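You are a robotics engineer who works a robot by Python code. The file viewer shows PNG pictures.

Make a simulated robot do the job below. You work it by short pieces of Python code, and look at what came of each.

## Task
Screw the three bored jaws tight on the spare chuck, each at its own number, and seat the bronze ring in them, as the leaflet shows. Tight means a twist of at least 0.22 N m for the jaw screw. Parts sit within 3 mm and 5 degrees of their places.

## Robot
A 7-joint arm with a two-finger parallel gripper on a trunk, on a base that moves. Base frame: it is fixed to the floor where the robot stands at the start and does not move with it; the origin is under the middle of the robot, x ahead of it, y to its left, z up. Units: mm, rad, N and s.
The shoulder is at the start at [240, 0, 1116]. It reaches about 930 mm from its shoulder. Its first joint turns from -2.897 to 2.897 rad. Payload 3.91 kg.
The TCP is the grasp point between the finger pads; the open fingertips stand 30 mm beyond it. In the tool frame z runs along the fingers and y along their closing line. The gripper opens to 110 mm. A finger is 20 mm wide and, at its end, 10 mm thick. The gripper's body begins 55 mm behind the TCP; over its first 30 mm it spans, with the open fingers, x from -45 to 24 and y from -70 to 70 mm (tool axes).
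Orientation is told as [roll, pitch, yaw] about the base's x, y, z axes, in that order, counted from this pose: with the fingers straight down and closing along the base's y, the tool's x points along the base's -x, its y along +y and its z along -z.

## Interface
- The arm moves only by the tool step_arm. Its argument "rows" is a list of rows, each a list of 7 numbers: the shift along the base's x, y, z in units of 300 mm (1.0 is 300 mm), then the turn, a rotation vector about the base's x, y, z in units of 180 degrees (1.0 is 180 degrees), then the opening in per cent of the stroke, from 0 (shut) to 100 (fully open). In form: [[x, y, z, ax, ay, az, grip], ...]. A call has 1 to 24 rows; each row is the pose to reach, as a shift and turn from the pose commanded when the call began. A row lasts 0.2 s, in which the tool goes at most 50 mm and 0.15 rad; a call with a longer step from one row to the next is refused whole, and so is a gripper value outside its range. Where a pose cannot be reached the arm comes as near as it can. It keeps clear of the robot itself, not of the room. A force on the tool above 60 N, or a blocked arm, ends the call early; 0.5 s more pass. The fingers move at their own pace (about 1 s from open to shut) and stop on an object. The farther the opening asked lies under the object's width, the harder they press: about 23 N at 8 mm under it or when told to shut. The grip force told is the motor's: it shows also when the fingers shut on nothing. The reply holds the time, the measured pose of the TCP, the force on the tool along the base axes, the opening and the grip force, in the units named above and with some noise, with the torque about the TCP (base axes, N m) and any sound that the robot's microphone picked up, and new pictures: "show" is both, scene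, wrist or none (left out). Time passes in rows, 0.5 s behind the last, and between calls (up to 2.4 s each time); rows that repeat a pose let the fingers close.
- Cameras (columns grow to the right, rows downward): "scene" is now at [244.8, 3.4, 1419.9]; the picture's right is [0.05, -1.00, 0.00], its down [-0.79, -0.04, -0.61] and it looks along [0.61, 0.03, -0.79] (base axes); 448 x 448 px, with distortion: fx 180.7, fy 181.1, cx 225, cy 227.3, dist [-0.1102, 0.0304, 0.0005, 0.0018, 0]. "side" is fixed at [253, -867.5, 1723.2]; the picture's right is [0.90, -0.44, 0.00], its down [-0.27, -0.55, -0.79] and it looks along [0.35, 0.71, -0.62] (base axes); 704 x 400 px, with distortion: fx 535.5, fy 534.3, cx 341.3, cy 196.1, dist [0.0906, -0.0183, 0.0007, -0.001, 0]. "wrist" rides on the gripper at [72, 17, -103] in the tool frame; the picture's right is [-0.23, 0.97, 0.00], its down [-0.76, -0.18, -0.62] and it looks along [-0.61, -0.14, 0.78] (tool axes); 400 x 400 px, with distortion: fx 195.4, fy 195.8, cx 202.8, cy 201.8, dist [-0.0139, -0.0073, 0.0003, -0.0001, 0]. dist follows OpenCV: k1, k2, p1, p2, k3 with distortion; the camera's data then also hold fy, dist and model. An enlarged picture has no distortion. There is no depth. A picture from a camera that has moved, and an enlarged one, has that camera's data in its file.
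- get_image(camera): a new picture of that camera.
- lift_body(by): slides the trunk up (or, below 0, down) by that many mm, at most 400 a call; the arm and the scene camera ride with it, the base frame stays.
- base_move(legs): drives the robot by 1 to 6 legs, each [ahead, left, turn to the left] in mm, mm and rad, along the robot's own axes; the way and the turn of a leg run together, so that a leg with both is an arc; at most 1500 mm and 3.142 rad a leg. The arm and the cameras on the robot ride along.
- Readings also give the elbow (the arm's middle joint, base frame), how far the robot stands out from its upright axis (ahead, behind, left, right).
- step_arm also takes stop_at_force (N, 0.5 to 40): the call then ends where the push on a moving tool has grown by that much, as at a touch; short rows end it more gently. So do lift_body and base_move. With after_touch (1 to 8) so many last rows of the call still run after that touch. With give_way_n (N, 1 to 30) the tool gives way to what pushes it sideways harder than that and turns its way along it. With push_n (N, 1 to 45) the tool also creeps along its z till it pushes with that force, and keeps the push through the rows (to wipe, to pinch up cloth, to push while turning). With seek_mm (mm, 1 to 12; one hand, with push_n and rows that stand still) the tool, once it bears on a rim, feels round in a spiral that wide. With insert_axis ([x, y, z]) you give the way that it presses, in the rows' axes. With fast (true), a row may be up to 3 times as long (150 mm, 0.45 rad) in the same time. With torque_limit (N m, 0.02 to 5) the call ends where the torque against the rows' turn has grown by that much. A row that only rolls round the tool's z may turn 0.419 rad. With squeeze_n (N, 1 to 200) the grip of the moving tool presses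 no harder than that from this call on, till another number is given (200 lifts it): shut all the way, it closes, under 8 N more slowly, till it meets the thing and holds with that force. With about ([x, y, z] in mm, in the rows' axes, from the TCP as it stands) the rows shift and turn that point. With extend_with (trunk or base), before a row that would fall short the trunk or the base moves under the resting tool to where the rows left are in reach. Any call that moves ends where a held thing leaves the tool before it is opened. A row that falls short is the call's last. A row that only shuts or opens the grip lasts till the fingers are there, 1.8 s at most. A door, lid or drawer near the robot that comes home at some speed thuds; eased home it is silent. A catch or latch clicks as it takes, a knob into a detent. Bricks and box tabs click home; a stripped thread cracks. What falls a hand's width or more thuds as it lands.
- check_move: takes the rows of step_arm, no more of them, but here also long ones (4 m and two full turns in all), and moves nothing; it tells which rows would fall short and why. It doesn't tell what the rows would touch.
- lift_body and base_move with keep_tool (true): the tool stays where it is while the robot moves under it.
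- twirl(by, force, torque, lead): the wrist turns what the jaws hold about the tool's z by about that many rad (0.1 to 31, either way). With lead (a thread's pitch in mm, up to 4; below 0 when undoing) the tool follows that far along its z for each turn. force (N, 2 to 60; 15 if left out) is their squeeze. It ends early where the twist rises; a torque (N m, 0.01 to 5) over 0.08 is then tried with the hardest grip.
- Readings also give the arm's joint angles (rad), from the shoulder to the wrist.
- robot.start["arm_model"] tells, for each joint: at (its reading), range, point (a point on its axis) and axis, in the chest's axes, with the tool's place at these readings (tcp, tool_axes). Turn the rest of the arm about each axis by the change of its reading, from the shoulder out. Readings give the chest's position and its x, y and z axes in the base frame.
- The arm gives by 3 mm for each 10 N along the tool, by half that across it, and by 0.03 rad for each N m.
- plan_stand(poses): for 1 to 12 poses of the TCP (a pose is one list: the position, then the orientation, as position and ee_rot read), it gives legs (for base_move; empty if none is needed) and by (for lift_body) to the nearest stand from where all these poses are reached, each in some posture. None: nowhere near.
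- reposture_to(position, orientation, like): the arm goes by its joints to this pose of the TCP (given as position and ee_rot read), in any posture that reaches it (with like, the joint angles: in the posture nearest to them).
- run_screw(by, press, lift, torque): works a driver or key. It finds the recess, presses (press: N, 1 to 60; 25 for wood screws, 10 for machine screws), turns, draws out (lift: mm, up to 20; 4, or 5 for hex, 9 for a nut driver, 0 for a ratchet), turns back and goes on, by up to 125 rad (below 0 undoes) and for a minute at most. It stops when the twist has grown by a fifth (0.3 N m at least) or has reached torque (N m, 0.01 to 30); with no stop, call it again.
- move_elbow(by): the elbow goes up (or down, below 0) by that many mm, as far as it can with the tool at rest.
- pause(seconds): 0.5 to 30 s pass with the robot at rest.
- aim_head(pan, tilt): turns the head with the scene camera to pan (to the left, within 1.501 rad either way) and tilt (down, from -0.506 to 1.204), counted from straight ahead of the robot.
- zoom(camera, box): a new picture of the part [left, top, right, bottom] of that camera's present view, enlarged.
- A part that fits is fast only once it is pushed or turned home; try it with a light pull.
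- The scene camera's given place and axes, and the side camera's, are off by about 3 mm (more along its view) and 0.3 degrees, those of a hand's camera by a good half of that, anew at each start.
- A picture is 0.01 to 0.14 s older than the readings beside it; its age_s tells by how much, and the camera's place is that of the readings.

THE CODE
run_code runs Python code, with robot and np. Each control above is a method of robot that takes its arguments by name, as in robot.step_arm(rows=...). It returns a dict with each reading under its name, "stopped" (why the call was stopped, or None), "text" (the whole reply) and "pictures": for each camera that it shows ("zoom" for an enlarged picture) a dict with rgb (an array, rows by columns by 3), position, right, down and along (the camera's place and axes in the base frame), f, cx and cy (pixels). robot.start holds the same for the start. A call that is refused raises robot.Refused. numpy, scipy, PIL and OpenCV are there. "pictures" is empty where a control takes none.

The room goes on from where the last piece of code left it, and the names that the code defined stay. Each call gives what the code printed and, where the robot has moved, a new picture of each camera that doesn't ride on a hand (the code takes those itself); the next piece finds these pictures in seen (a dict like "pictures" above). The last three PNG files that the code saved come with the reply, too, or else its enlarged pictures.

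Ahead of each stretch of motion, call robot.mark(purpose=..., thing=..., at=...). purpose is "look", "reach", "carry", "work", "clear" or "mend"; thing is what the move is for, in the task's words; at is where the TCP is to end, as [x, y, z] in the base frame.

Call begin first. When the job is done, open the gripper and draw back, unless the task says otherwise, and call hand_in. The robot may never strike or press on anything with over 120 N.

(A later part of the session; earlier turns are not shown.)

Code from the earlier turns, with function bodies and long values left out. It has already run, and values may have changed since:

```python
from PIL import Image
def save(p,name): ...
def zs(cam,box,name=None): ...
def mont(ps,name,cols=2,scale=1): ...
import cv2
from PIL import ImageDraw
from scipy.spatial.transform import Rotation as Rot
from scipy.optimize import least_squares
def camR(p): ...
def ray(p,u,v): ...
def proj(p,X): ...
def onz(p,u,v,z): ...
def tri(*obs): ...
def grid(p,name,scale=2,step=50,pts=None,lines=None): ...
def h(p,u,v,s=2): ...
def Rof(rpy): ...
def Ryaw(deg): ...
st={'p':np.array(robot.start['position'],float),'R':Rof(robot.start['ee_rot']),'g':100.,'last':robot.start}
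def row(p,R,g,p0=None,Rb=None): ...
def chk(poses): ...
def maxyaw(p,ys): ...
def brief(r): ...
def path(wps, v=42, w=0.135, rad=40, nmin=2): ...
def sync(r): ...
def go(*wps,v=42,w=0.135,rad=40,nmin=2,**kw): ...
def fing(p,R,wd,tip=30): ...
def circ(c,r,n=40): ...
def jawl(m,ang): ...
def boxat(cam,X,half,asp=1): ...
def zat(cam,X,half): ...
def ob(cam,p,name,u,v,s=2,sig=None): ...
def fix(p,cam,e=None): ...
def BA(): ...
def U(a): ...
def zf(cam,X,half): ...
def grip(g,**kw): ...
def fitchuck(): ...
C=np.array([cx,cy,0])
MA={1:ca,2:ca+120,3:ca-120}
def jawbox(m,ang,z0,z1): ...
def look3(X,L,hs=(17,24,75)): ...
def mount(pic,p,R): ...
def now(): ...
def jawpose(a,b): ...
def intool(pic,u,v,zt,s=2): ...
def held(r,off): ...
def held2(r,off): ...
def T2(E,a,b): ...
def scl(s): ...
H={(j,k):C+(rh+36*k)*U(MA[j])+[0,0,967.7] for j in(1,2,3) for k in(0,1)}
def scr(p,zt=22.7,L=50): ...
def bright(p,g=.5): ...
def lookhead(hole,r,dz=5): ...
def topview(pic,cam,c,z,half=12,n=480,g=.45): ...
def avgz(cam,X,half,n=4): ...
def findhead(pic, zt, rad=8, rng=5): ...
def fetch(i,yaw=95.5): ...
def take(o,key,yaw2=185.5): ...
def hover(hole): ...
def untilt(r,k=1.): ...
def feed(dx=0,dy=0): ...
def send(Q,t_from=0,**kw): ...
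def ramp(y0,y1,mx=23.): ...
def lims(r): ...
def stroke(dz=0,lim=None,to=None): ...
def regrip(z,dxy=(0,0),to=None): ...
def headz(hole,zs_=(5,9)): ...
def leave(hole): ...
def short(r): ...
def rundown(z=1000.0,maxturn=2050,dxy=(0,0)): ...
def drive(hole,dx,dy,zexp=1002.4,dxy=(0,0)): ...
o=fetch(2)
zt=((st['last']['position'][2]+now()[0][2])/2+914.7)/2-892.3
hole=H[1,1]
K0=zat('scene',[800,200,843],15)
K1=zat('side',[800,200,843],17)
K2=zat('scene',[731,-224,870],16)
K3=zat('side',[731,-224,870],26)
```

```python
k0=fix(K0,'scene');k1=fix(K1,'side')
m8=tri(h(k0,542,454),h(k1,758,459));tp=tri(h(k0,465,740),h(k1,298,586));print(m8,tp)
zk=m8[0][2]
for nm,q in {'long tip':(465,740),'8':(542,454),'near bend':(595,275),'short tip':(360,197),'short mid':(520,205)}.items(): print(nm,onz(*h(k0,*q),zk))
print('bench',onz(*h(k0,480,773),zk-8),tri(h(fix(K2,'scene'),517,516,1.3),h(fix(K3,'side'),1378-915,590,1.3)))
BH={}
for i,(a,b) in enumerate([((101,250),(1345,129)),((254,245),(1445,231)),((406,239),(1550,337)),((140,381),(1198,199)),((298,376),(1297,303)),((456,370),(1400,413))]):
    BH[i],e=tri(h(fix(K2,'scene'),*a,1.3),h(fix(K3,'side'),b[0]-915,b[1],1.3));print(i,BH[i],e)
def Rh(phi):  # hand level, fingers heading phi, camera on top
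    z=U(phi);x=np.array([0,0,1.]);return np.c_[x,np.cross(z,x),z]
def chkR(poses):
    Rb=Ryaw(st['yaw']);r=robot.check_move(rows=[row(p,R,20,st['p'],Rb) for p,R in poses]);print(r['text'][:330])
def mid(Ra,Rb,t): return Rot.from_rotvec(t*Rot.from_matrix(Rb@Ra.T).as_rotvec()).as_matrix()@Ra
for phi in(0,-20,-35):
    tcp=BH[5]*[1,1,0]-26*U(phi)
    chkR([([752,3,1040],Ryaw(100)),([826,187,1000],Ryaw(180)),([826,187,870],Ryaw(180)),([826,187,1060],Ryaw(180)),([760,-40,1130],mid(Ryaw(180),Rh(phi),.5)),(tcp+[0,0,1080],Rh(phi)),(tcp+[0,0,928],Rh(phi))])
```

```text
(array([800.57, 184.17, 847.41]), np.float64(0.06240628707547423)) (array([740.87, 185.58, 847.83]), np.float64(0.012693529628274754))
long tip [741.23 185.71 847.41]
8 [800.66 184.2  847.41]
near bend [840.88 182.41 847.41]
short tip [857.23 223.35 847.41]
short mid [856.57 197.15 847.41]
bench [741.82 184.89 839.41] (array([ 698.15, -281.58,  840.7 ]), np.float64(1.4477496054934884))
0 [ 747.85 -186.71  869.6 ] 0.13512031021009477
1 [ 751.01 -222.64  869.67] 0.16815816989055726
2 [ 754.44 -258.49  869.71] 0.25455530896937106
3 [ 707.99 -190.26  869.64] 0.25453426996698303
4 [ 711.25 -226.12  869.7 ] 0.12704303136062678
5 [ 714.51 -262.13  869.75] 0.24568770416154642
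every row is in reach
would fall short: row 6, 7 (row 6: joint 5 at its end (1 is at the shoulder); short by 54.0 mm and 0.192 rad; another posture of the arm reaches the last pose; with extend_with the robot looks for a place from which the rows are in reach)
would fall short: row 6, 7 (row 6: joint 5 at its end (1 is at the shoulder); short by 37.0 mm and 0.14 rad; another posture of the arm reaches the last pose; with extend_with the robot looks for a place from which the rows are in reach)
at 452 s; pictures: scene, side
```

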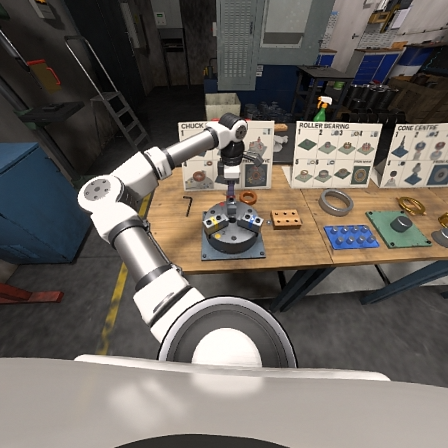

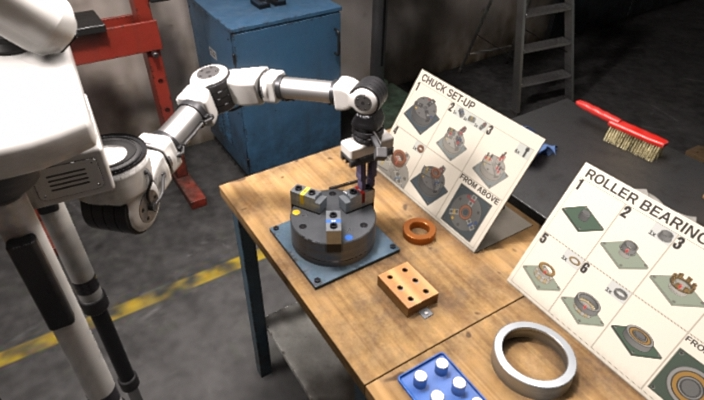

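```python
AM=robot.start['arm_model'];q0=np.array(AM['at']);PT=np.array(AM['point']);AX=np.array(AM['axis']);AX/=np.linalg.norm(AX,axis=1)[:,None];RG=np.array(AM['range'])
def fk(q,chest=(139.8,0.5,1112)):
    R=np.eye(3);t=np.zeros(3);pts=[];axs=[]
    for i in range(7):
        pts.append(R@PT[i]+t+chest);axs.append(R@AX[i])
        Ri=Rot.from_rotvec(AX[i]*(q[i]-q0[i])).as_matrix()
        t=t+R@(PT[i]-Ri@PT[i]);R=R@Ri
    return R@np.array(AM['tcp'])+t+chest,R@np.array(AM['tool_axes']).T,np.array(pts),np.array(axs)
qn=np.array(st['last']['joint angles']);p_,R_,pts,_=fk(qn);print(p_,st['last']['position'],pts[3],st['last']['elbow'])
def ik(p,R,q,elbz=None):
    def res(x):
        a,b,pts,_=fk(x);o=list(a-p)+list(300*Rot.from_matrix(b@R.T).as_rotvec())+list(2*(x-q))
        if elbz is not None: o.append(.3*(pts[3][2]-elbz))
        return o
    s=least_squares(res,q);return s.x
def ikpath(poses,q,elbz=None):
    for p,R in poses: q=ik(np.array(p,float),R,q,elbz)
    return q
for phi in(10,0,-10):
  for hi in(5,4):
    tcp=BH[hi]*[1,1,0]-26*U(phi)
    for ez in(1050,1120,1190):
        q=ikpath([([826,187,1060],Ryaw(130)),([826,187,1060],Ryaw(180)),([760,-40,1130],mid(Ryaw(180),Rh(phi),.4)),([720,-150,1100],mid(Ryaw(180),Rh(phi),.7)),(tcp+[0,0,1080],Rh(phi)),(tcp+[0,0,928],Rh(phi))],qn,ez)
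        pts=fk(q)[2];print(phi,hi,ez,q,'elbow',pts[3].round(),'wrist',pts[5].round())
```

```text
[ 751.67    5.3  1002.83] [751.6, 3.9, 1000.7] [ 491.69  254.08 1167.63] [490.7, 249.1, 1166.5]
10 5 1050 [-0.15  1.44  2.01  2.06  3.27  2.13 -1.94] elbow [ 596.   21. 1050.] wrist [ 487. -302.  928.]
10 5 1120 [-0.03  1.65  2.15  2.06  2.98  2.13 -2.22] elbow [ 601.  -17. 1120.] wrist [ 487. -302.  928.]
10 5 1190 [ 0.14  1.86  2.34  2.06  2.67  2.05 -2.52] elbow [ 585.  -73. 1190.] wrist [ 487. -302.  928.]
10 4 1050 [-0.25  1.44  2.04  2.15  3.32  2.13 -1.94] elbow [ 592.   57. 1050.] wrist [ 484. -266.  928.]
10 4 1120 [-0.13  1.65  2.16  2.15  3.03  2.14 -2.22] elbow [ 601.   17. 1120.] wrist [ 484. -266.  928.]
10 4 1190 [ 0.04  1.86  2.34  2.15  2.73  2.07 -2.52] elbow [ 591.  -40. 1190.] wrist [ 484. -266.  928.]
0 5 1050 [-0.26  1.44  2.04  2.16  3.39  1.97 -1.91] elbow [ 591.   61. 1050.] wrist [ 484. -262.  928.]
0 5 1120 [-0.14  1.65  2.17  2.16  3.16  2.   -2.16] elbow [ 601.   21. 1120.] wrist [ 484. -262.  928.]
0 5 1190 [ 0.03  1.86  2.34  2.16  2.89  1.97 -2.46] elbow [ 591.  -37. 1190.] wrist [ 484. -262.  928.]
0 4 1050 [-0.37  1.45  2.08  2.24  3.44  1.95 -1.9 ] elbow [ 582.   99. 1050.] wrist [ 480. -226.  928.]
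0 4 1120 [-0.24  1.65  2.19  2.24  3.22  2.   -2.16] elbow [ 597.   58. 1120.] wrist [ 480. -226.  928.]
0 4 1190 [-0.06  1.86  2.36  2.24  2.97  1.98 -2.45] elbow [ 593.   -3. 1190.] wrist [ 480. -226.  928.]
-10 5 1050 [-0.39  1.44  2.07  2.23  3.5   1.76 -1.88] elbow [ 580.  106. 1050.] wrist [ 487. -222.  928.]
-10 5 1120 [-0.26  1.65  2.19  2.23  3.33  1.83 -2.12] elbow [ 596.   65. 1120.] wrist [ 487. -222.  928.]
-10 5 1190 [-0.08  1.86  2.35  2.23  3.13  1.85 -2.4 ] elbow [ 593.    4. 1190.] wrist [ 487. -222.  928.]
-10 4 1050 [-0.5   1.45  2.11  2.3   3.56  1.72 -1.88] elbow [ 566.  145. 1050.] wrist [ 484. -186.  928.]
-10 4 1120 [-0.37  1.65  2.21  2.3   3.41  1.81 -2.11] elbow [ 587.  103. 1120.] wrist [ 484. -186.  928.]
-10 4 1190 [-0.18  1.86  2.37  2.3   3.21  1.85 -2.39] elbow [ 591.   40. 1190.] wrist [ 484. -186.  928.]
at 452 s; pictures: none, as the robot has not moved
```

```python
leave(hole);st['p']=np.array([hole[0],hole[1],1000.2])
KB=np.array([856.1,181.9,843.5]);KA=-1.9    # key's corner, heading of its long arm (tip to bend)
gk=KB-30*U(KA)
robot.mark(purpose='reach',thing='hex key',at=[gk[0],gk[1],870])
p=st['p'].copy();y=st['yaw']
r=go((p[0],p[1],1035,y,st['g']),(gk[0],gk[1],1015,y+(180+KA-y)*.8,22),(gk[0],gk[1],930,180+KA,22),(gk[0],gk[1],884,180+KA,22),v=34,w=.142,rad=25)
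print(now())
def keyl(c,a,b):
    return [[c+115*a,c,c+41.5*b]]
L=keyl(KB+[0,0,4],-U(KA),U(KA+90))+fing(st['p'],Ryaw(st['yaw']),r['gripper_width'])
E=look3(gk+[0,0,8],L,hs=(12,15,55))
```

```text
452.2 [751.5, 5.7, 1000.3] [0.0, 0.004, 1.631] F [0.5, -0.7, 0.4] T [0.01, -0.04, -0.02] w 25.9 elb 1161.9 |  
455.7 [826.1, 185.2, 882.6] [0.003, 0.0, 3.103] F [-0.5, 0.6, -1.2] T [0.0, -0.02, -0.01] w 24.8 elb 1115.7 |  
(array([827.38, 184.63, 882.56]), array([ 0. , -0. ,  3.1]))
at 456 s; pictures: scene, side, a.png, b.png, c.png
```

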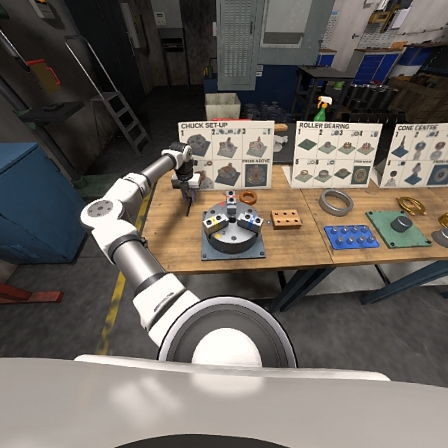

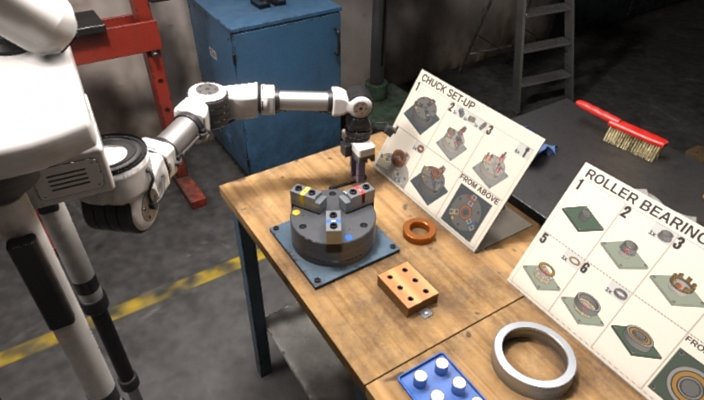

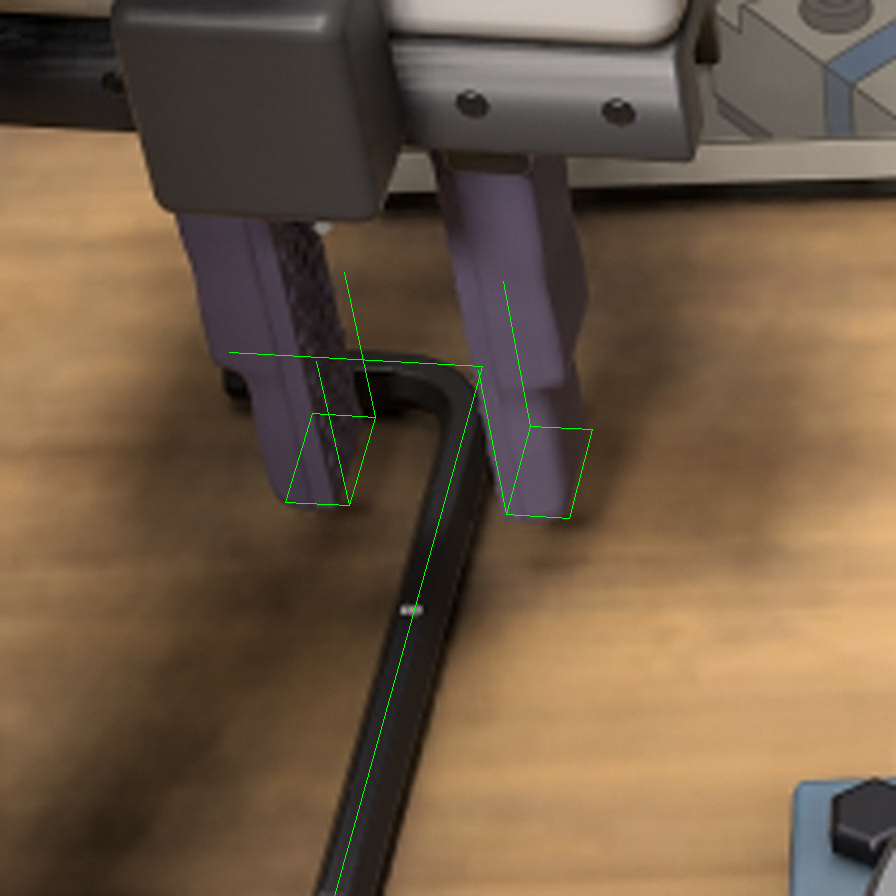

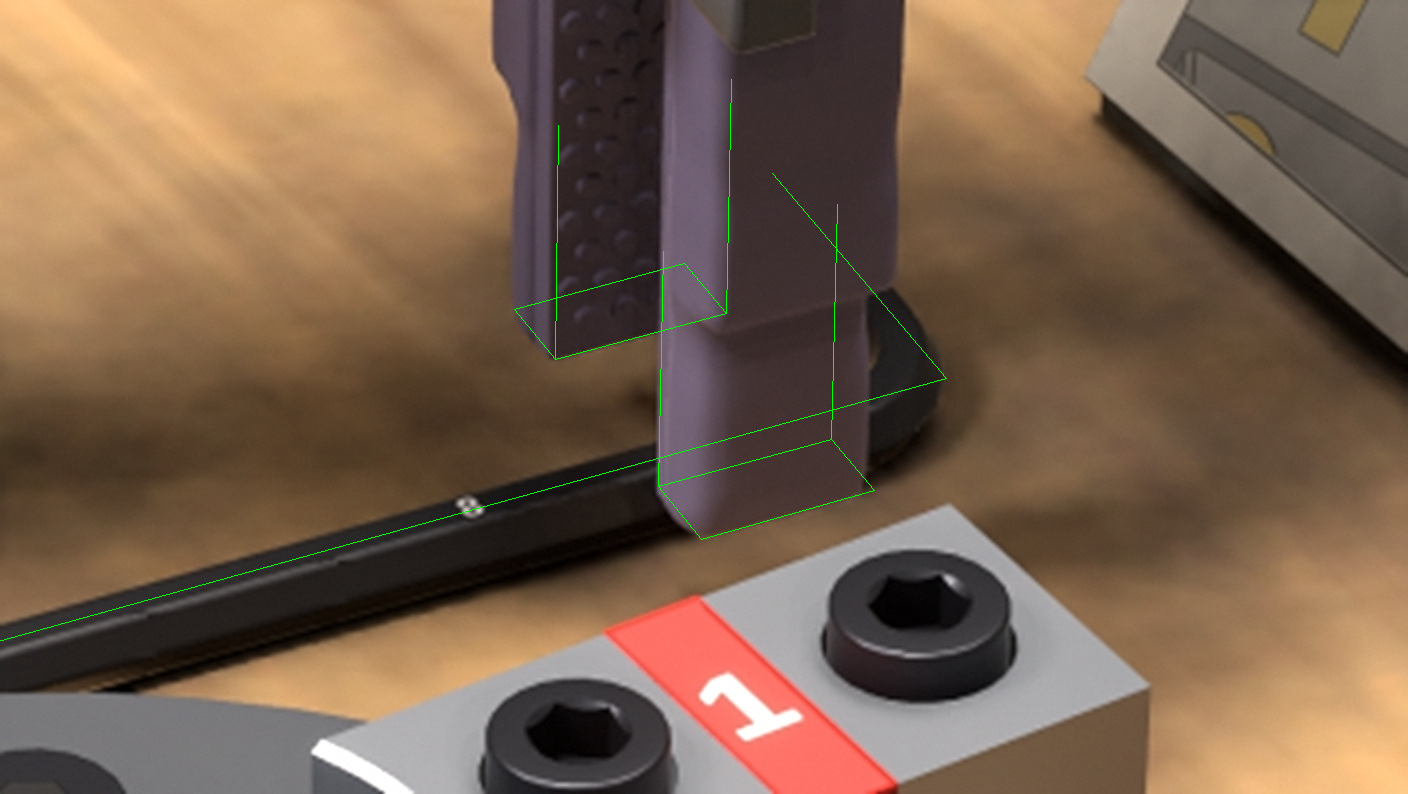

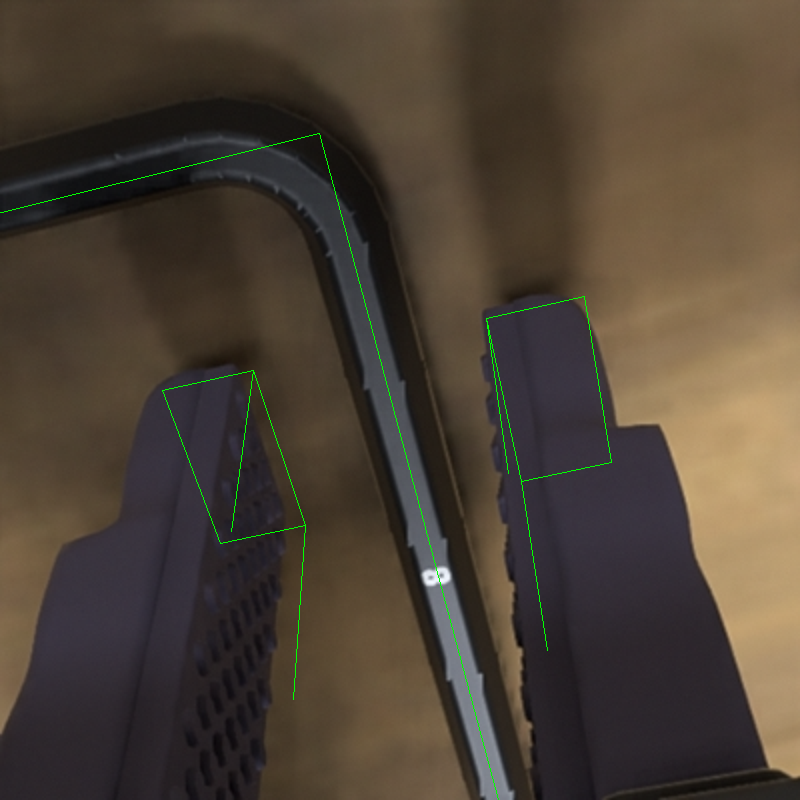

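```python
keys6=[(1,1),(1,0),(3,0),(3,1),(2,0),(2,1)]
def hexfit(pic,cam,c,z=972.7):
    f=fix(pic,cam);g=cv2.GaussianBlur(np.sqrt(pic['rgb'].astype(np.float32).mean(2)),(0,0),1.2)
    t=np.linspace(-1.8,1.8,9)
    def sc(x,y,a):
        pts=[]
        for rr in(3.6,4.9):
            for k in range(6):
                n=U(a+30+60*k);v=U(a+120+60*k)
                pts.append(np.array([x,y,z])+rr*n+t[:,None]*v*(rr/4))
        for rr in(4.2,):
            for k in range(6): pts.append(np.array([x,y,z])+np.linspace(3.9,4.4,9)[:,None]*U(a+60*k))
        for k in range(6):
            pts.append(np.array([x,y,z])+4.35*U(a+30+60*k)+t[:,None]*U(a+120+60*k)*.6)
        uv=proj(f,np.vstack(pts)).astype(np.float32);v=cv2.remap(g,uv[:,:1],uv[:,1:],cv2.INTER_LINEAR).reshape(4,-1).mean(1)
        return v[1]-v[0]+v[3]-v[2]
    b=max((sc(c[0]+dx,c[1]+dy,a),dx,dy,a) for dx in np.arange(-1.2,1.3,.3) for dy in np.arange(-1.2,1.3,.3) for a in range(0,60,6))
    b=max((sc(c[0]+dx,c[1]+dy,a),dx,dy,a) for dx in b[1]+np.arange(-.2,.21,.1) for dy in b[2]+np.arange(-.2,.21,.1) for a in b[3]+np.arange(-5,5.1,1))
    return np.array(b[1:])
def sockets(keys=keys6,cams=('scene','side')):
    tiles=[];out={}
    for cam in cams:
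        for k in keys:
            pic=avgz(cam,H[k]+[0,0,5],6,3);b=hexfit(pic,cam,H[k]);out[cam,k]=b
            tv=topview(pic,cam,H[k],972.7,half=9,n=300,g=.4);im=Image.fromarray(tv['rgb']);d=ImageDraw.Draw(im)
            for j in range(6):
                for rr in(5.2,):
                    q=[np.r_[b[:2],0]+x*U(b[2]+60*j) for x in(5.3,7.5)];d.line([(150-v[1]*300/18,150-v[0]*300/18) for v in q],fill=(0,255,0))
            d.text((3,3),f'{cam} {k} {b[2]:.0f}',fill=(255,0,0));tiles.append({'rgb':np.array(im)})
            print(cam,k,b)
    mont(tiles,'a.png',cols=len(keys));return out
SK=sockets()
```

```text
scene (1, 1) [-0.8  0.2 36. ]
scene (1, 0) [-0.8  0.2 25. ]
scene (3, 0) [-0.3  0.2 21. ]
scene (3, 1) [-0.1  0.3 55. ]
scene (2, 0) [-0.4  0.  11. ]
scene (2, 1) [-0.6 -0.1 31. ]
side (1, 1) [-0.5 -0.4 38. ]
side (1, 0) [-0.4 -0.4 27. ]
side (3, 0) [-0.1 -0.3 21. ]
side (3, 1) [ 0.  -0.3 -1. ]
side (2, 0) [-0.3 -0.5  9. ]
side (2, 1) [-0.3 -0.5 34. ]
at 456 s; pictures: a.png
```

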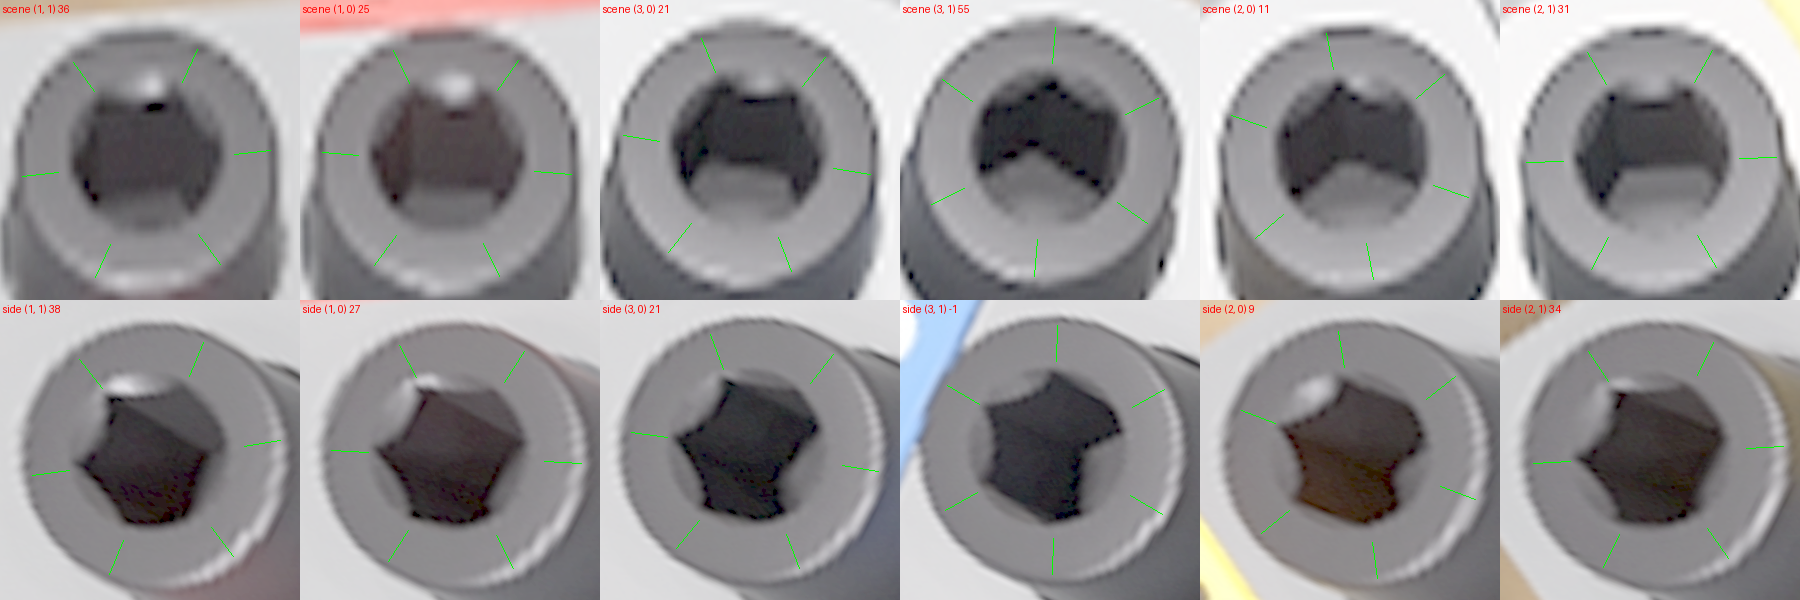

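```python
PH={k:float(np.degrees(np.angle(sum(np.exp(6j*np.radians(SK[c,k][2]))*w for c,w in(('scene',1),('side',1.5))))))/6%60 for k in keys6};print(PH)
SP={k:H[k]+np.r_[(SK['scene',k][:2]+SK['side',k][:2])/2,5] for k in keys6}
p=st['p']+[0,-0.6,0];y=st['yaw']
r=send([(p[0],p[1],z,y,20) for z in (880,877,874,872,870.5,869,867.5,866)],stop_at_force=3)
st['p'][:2]=p[:2];st['yaw']=y;print(now())
r=grip(0)
E=look3(gk+[0,0,4],keyl(KB+[0,0,4],-U(KA),U(KA+90)),hs=(12,15,55))
```

```text
{(1, 1): 37.20070474426781, (1, 0): 26.20070474426781, (3, 0): 21.0, (3, 1): 57.405708846799364, (2, 0): 9.799295255732192, (2, 1): 32.80239088387252}
457.7 [825.1, 183.3, 871.1] [0.003, 0.0, 3.103] F [-0.6, -0.1, 0.5] T [0.01, 0.02, -0.03] w 21.7 elb 1111.6 | stopped in row 7: the force on the tool changed by as much as was aske 
(array([827.43, 183.42, 870.56]), array([ 0.01, -0.  ,  3.1 ]))
458.4 [825.7, 182.4, 869.8] [0.003, 0.0, 3.103] F [0.5, 0.1, -0.2] T [0.01, 0.01, 0.0] w 7.8 elb 1110.6 |
at 458 s; pictures: scene, side, a.png, b.png, c.png
```

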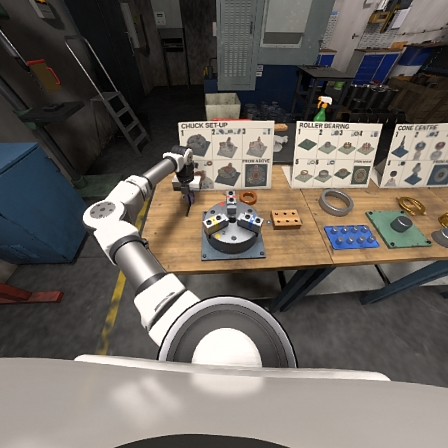

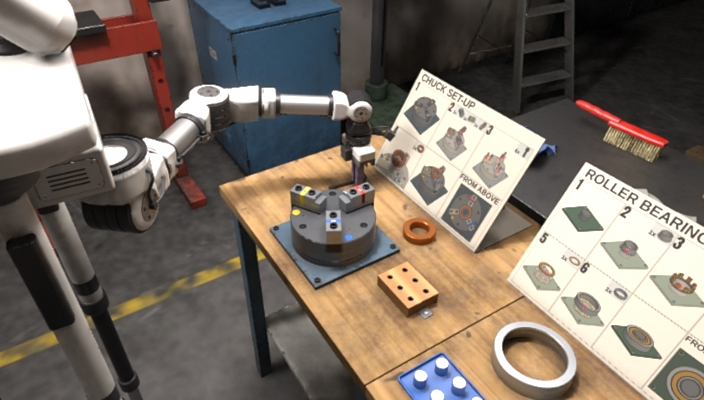

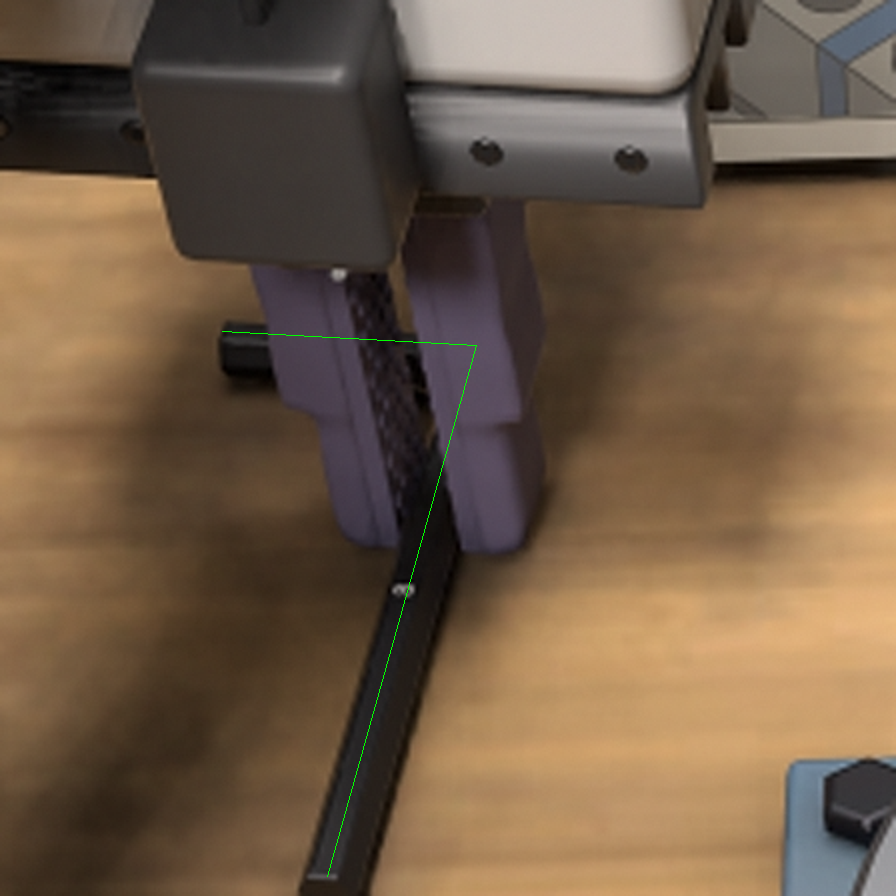

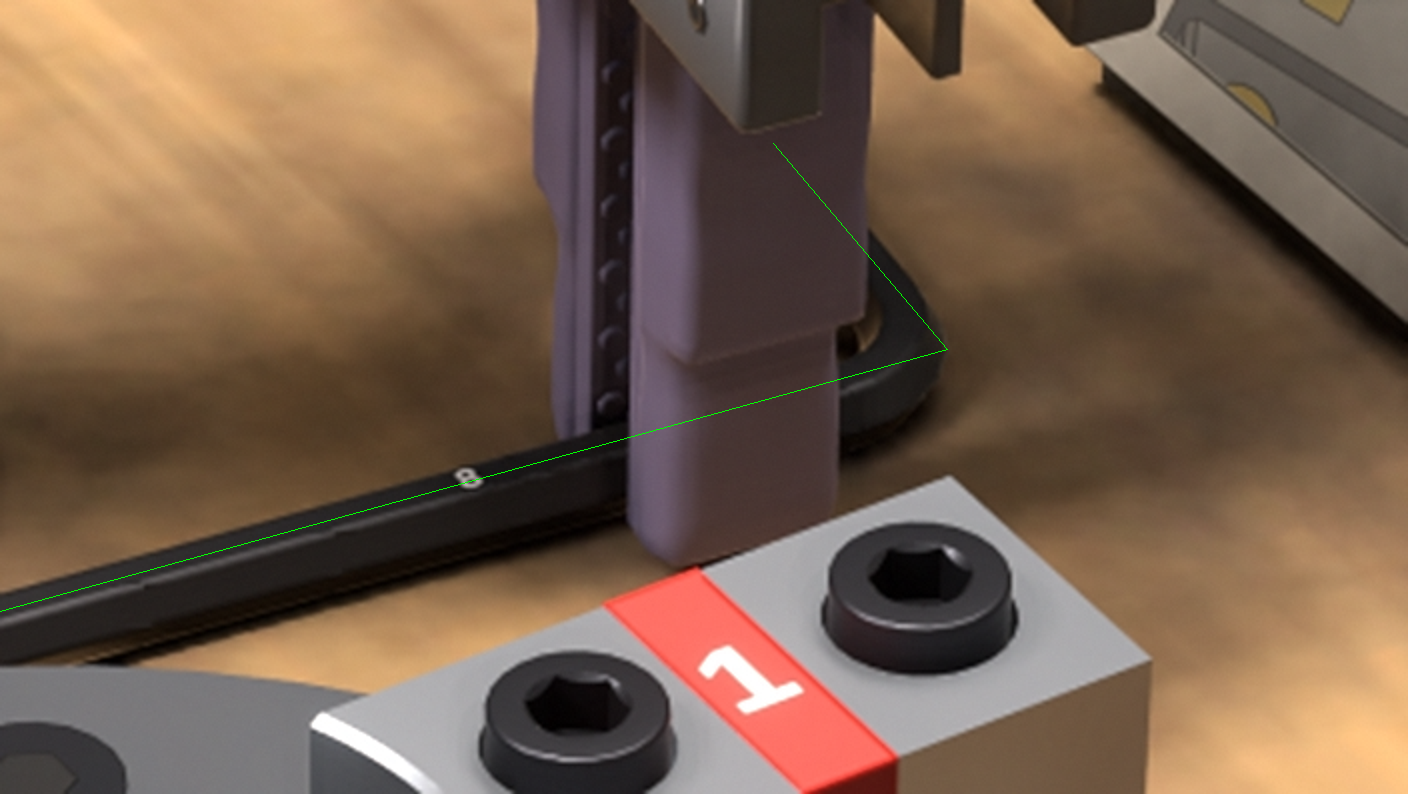

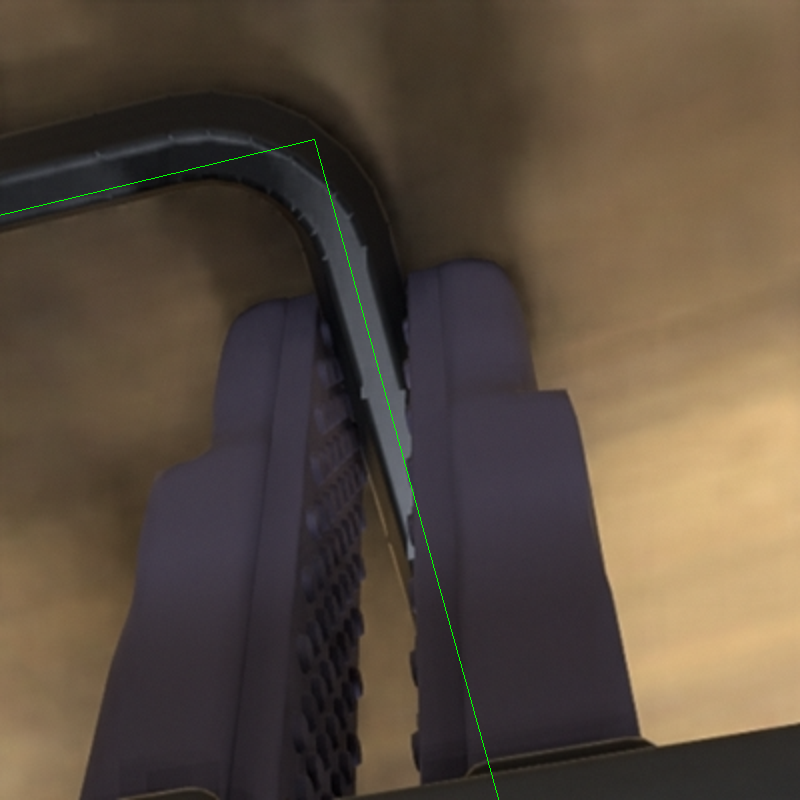

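```python
st['R']=Ryaw(st['yaw'])
def path6(wps,v=34,w=.13,rad=35,nmin=2):
    Rb=st['R']
    Q=[np.r_[st['p'],0,0,0,st['g']]]+[np.r_[p,Rot.from_matrix(R@Rb.T).as_rotvec(),g] for p,R,g in wps]
    D=[Q[0]]
    for i in range(1,len(Q)-1):
        a,b,c=Q[i-1],Q[i],Q[i+1]
        ta=min(.5,rad/max(np.linalg.norm(b[:3]-a[:3]),1e-6));tc=min(.5,rad/max(np.linalg.norm(c[:3]-b[:3]),1e-6))
        A=b+(a-b)*ta;Cc=b+(c-b)*tc
        for t in np.linspace(0,1,12): D.append((1-t)**2*A+2*t*(1-t)*b+t*t*Cc)
    D.append(Q[-1]);D=np.array(D)
    ds=np.maximum(np.linalg.norm(np.diff(D[:,:3],axis=0),axis=1)/v,np.linalg.norm(np.diff(D[:,3:6],axis=0),axis=1)/w)+1e-9
    s=np.r_[0,np.cumsum(ds)];L=s[-1];n=max(nmin,int(np.ceil(L+1.3)));wt=np.ones(n)
    if n>=3: wt[0]=.55;wt[-1]=.35
    if n>=5: wt[-2]=.8
    t=np.cumsum(wt)/wt.sum()*L;X=np.array([np.interp(t,s,D[:,k]) for k in range(7)]).T
    return [(x[:3],Rot.from_rotvec(x[3:6]).as_matrix()@Rb,x[6]) for x in X]
def rows6(PS): return [row(p,R,np.clip(g,0,100),st['p'],st['R']) for p,R,g in PS]
def send6(PS,**kw):
    r=robot.step_arm(rows=rows6(PS),**kw);st['last']=r;st['g']=PS[-1][2]
    if r['stopped'] is None and not any(k in kw for k in('push_n','give_way_n','seek_mm')): st['p']=np.array(PS[-1][0],float);st['R']=PS[-1][1]
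    else: st['p']=np.array(r['position'],float);st['R']=Rof(r['ee_rot'])
    short(r);return r
def go6(wps,v=34,w=.13,rad=35,**kw):
    PS=path6(wps,v,w,rad)
    for i in range(0,len(PS),24):
        r=send6(PS[i:i+24],**kw)
        if r['stopped']: break
    return r
def Rlev(adir):   # level hand, key's long arm along adir, short arm down
    x=-U(adir);z=U(adir+90);return np.c_[x,np.cross(z,x),z]
# hand as a cloud of points (tool frame) for clearance checks
def boxpts(x,y,z,n=7): return np.array(np.meshgrid(np.linspace(*x,n),np.linspace(*y,n),np.linspace(*z,n))).reshape(3,-1).T
HAND=np.vstack([boxpts((-45,24),(-70,70),(-85,-55)),boxpts((-50,50),(-72,72),(-150,-85)),boxpts((50,105),(-15,50),(-135,-80)),boxpts((-55,55),(-55,55),(-260,-150))])
def clear(Pw):
    rel=Pw-C;rr=np.linalg.norm(rel[:,:2],axis=1)
    d=[np.hypot(np.maximum(rr-103,0),np.maximum(Pw[:,2]-926,0)),Pw[:,2]-848]
    for j in(1,2,3):
        u=rel@U(MA[j]);v=rel@U(MA[j]+90)
        d.append(np.sqrt(np.maximum(np.abs(u-65)-40,0)**2+np.maximum(np.abs(v)-16,0)**2+np.maximum(Pw[:,2]-973,0)**2))
    xl=900+(232-Pw[:,1])*0.1+(Pw[:,2]-840)*0.547
    d.append((xl-Pw[:,0])*.877)
    return np.min(d,axis=1).round()
def test6(PS):
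    print('clear [chuck,bench,j1,j2,j3,leaflet]',np.min([clear(p+HAND@R.T) for p,R,g in PS],axis=0),len(PS))
    print(robot.check_move(rows=rows6(PS[::max(1,len(PS)//20+0)][:23]+[PS[-1]]))['text'][:300])
TIP=np.array([30.3,-41.5,26.3]);k=(2,1);aK=PH[k]-180;R1=Rlev(aK)
tcp=SP[k]-R1@TIP;print(tcp,aK)
Rp=st['R'];st['p'][2]=870.0;pick=(st['p'].copy(),Rp.copy())
W1_=[(st['p']+[0,0,110],Rp,0),(np.array([700,175,1065.]),mid(Rp,R1,.55),0),(tcp+[0,0,50],R1,0),(tcp+[0,0,7],R1,0)]
PS=path6(W1_,v=30,w=.11);test6(PS)
q=ikpath([(p,R) for p,R,g in PS],np.array(st['last']['joint angles']));print(q,fk(q)[2][[3,5]])
```

```text
[ 568.45   75.38 1014.2 ] -147.19760911612747
clear [chuck,bench,j1,j2,j3,leaflet] [ 66.  93.  92.  68. 172.  36.] 21
every row is in reach
[-2.13  0.78  1.56  2.35  0.96  1.05 -0.63] [[ 135.64  234.38  856.47]
 [ 457.34  247.65 1021.18]]
at 458 s; pictures: scene, side
```

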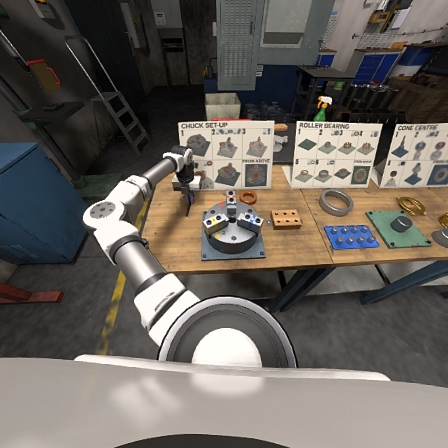

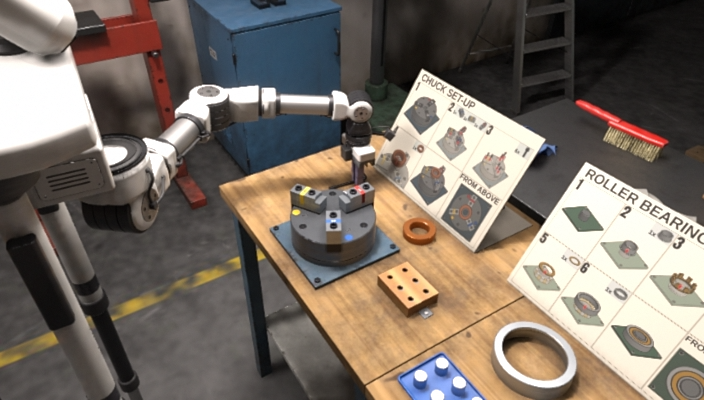

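```python
robot.mark(purpose='carry',thing='hex key',at=list(tcp-[0,0,5]))
W1_[-1]=(tcp+[0,0,10],R1,0)
r=go6(W1_,v=30,w=.11);print(r['joint angles'],r['elbow']);print(now())
def hexl(c,ph,rr=4.62): return [np.array(c)+rr*U(ph+60*j) for j in range(7)]
def keymodel(tip,adir):
    tip=np.array(tip);c=tip+[0,0,41.5]
    return [hexl(tip,adir),hexl(tip+[0,0,20],adir),[c+15*U(adir),c+115*U(adir)]]
def lookkey(sp,hz,adir,ph,hs=(9,11,35)):
    E=[zat('scene',sp+[0,0,hz+8],hs[0]),zat('side',sp+[0,0,hz+8],hs[1]),zat('wrist',sp+[0,0,hz+8],hs[2])]
    L=[hexl(sp,ph)]+keymodel(sp+[0,0,hz],adir)
    for p_,c_,n_ in zip(E,('scene','side','wrist'),'abc'): grid(bright(fix(p_,c_),.55),n_+'.png',2 if c_!='side' else 1.6,lines=L)
    return E
E=lookkey(SP[k],10,aK,PH[k],hs=(14,17,50))
```

```text
463.4 [569.2, 75.1, 1025.6] [1.571, 0.006, -2.565] F [-0.5, 0.3, -0.6] T [0.02, -0.01, -0.03] w 7.8 elb 803.6 |  
[-2.077, 0.55, 1.41, 2.36, 1.117, 1.243, -0.773] [177.5, 184.9, 803.6]
(array([ 569.99,   75.98, 1025.04]), array([ 1.57,  0.01, -2.57]))
at 463 s; pictures: scene, side, a.png, b.png, c.png
```

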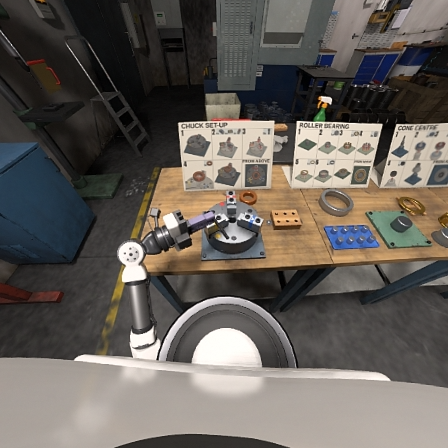

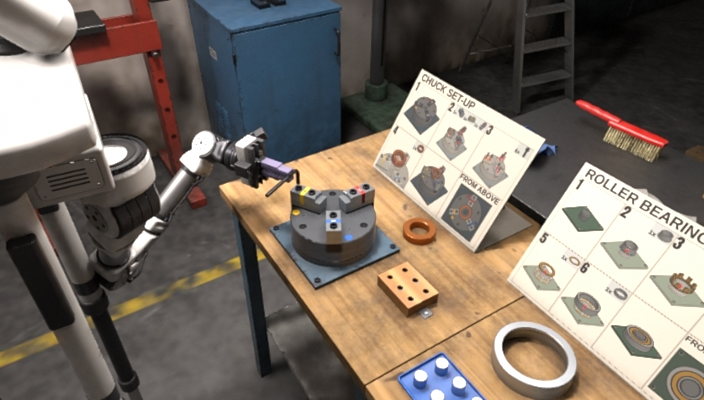

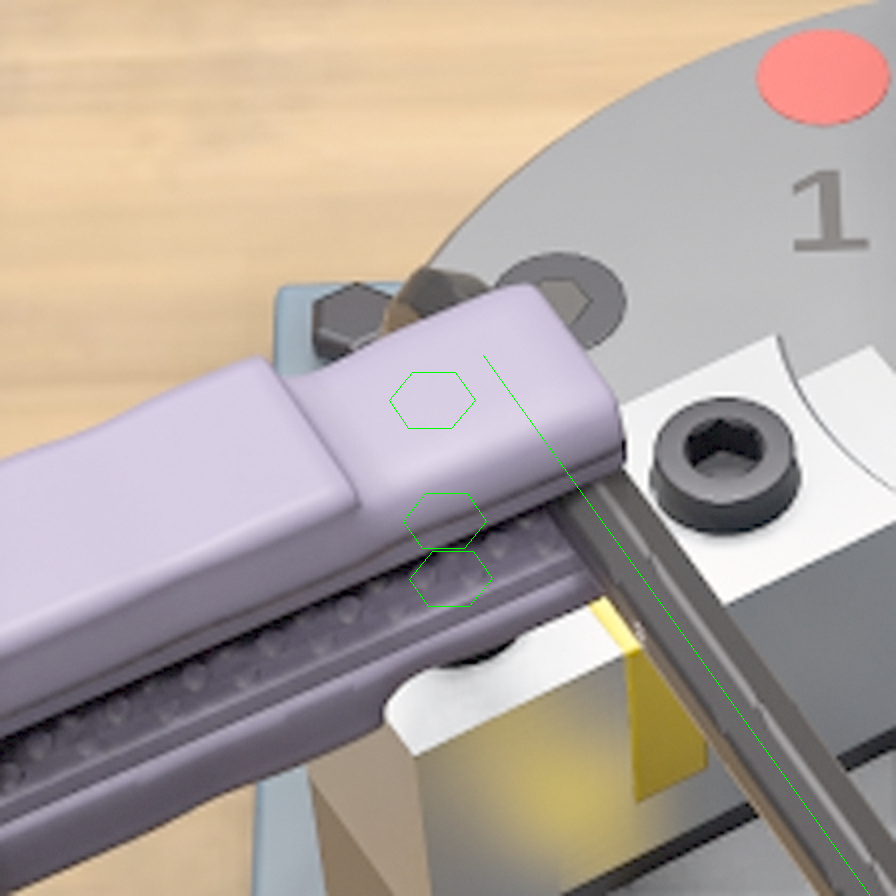

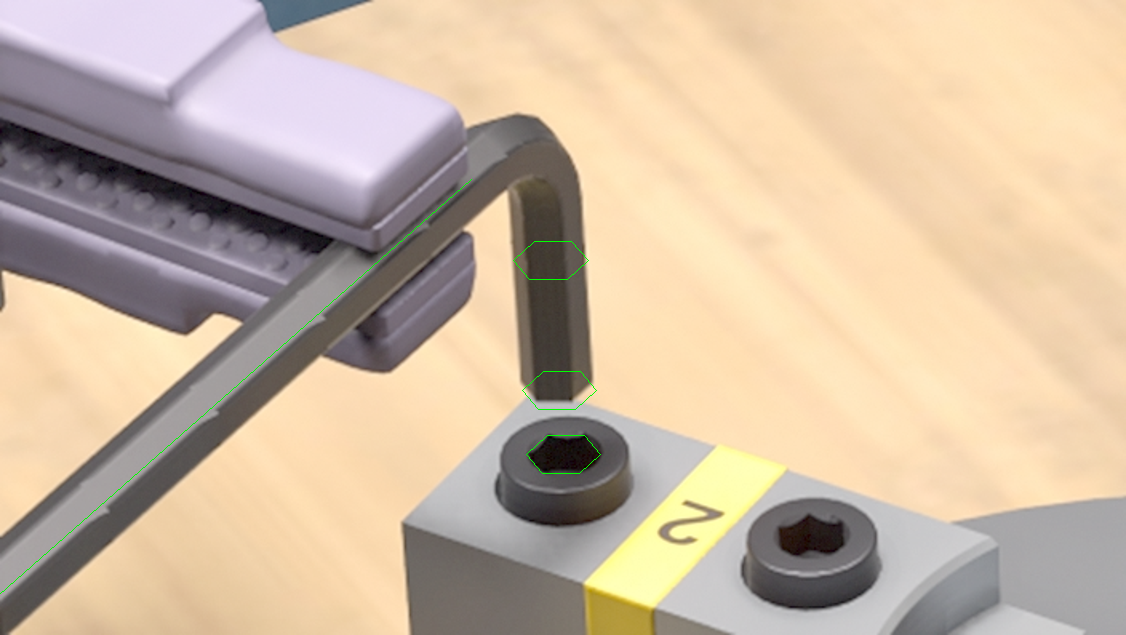

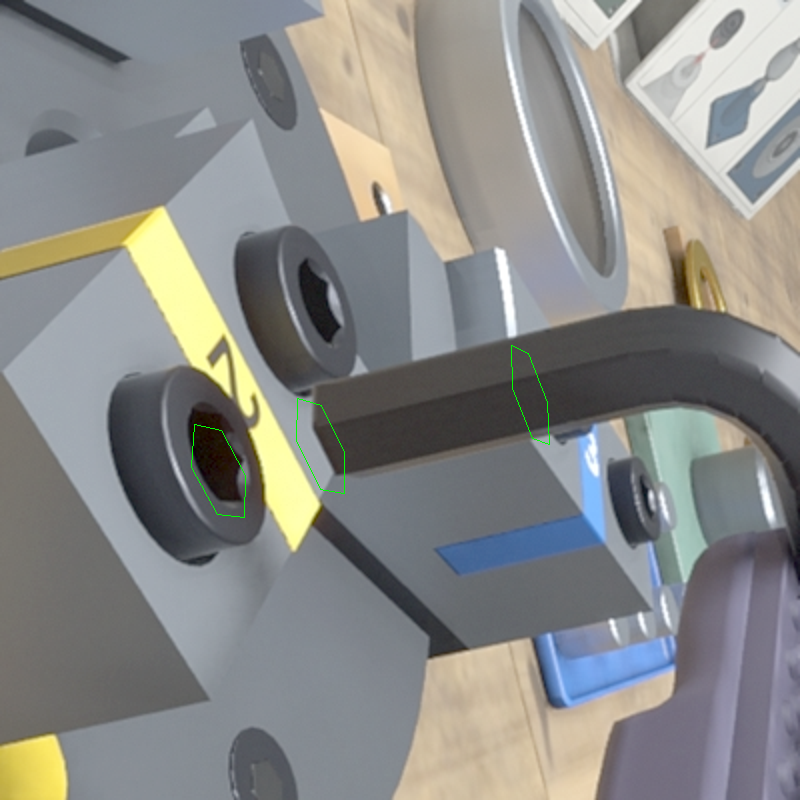

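```python
p=st['p']+[0.25,-0.7,0];R=st['R'];z0=p[2];zr0=(r['position'][2]+now()[0][2])/2
r=send6([(p-[0,0,d],R,0) for d in (3,6,8.5,10.5,12,13.5,15,16.5,18,19)],stop_at_force=3)
print('down',zr0-r['position'][2],zr0-now()[0][2])
st['R']=R;st['p'][:2]=p[:2]
E=lookkey(SP[k],-5,aK,PH[k],hs=(14,17,50))
```

```text
465.2 [568.5, 74.1, 1013.5] [1.571, 0.008, -2.566] F [0.8, 0.3, 0.6] T [-0.02, -0.03, -0.01] w 7.8 elb 794.0 | stopped in row 6: the force on the tool changed by as much as was aske 
down 11.820575783037839 11.355198234008071
at 465 s; pictures: scene, side, a.png, b.png, c.png
```

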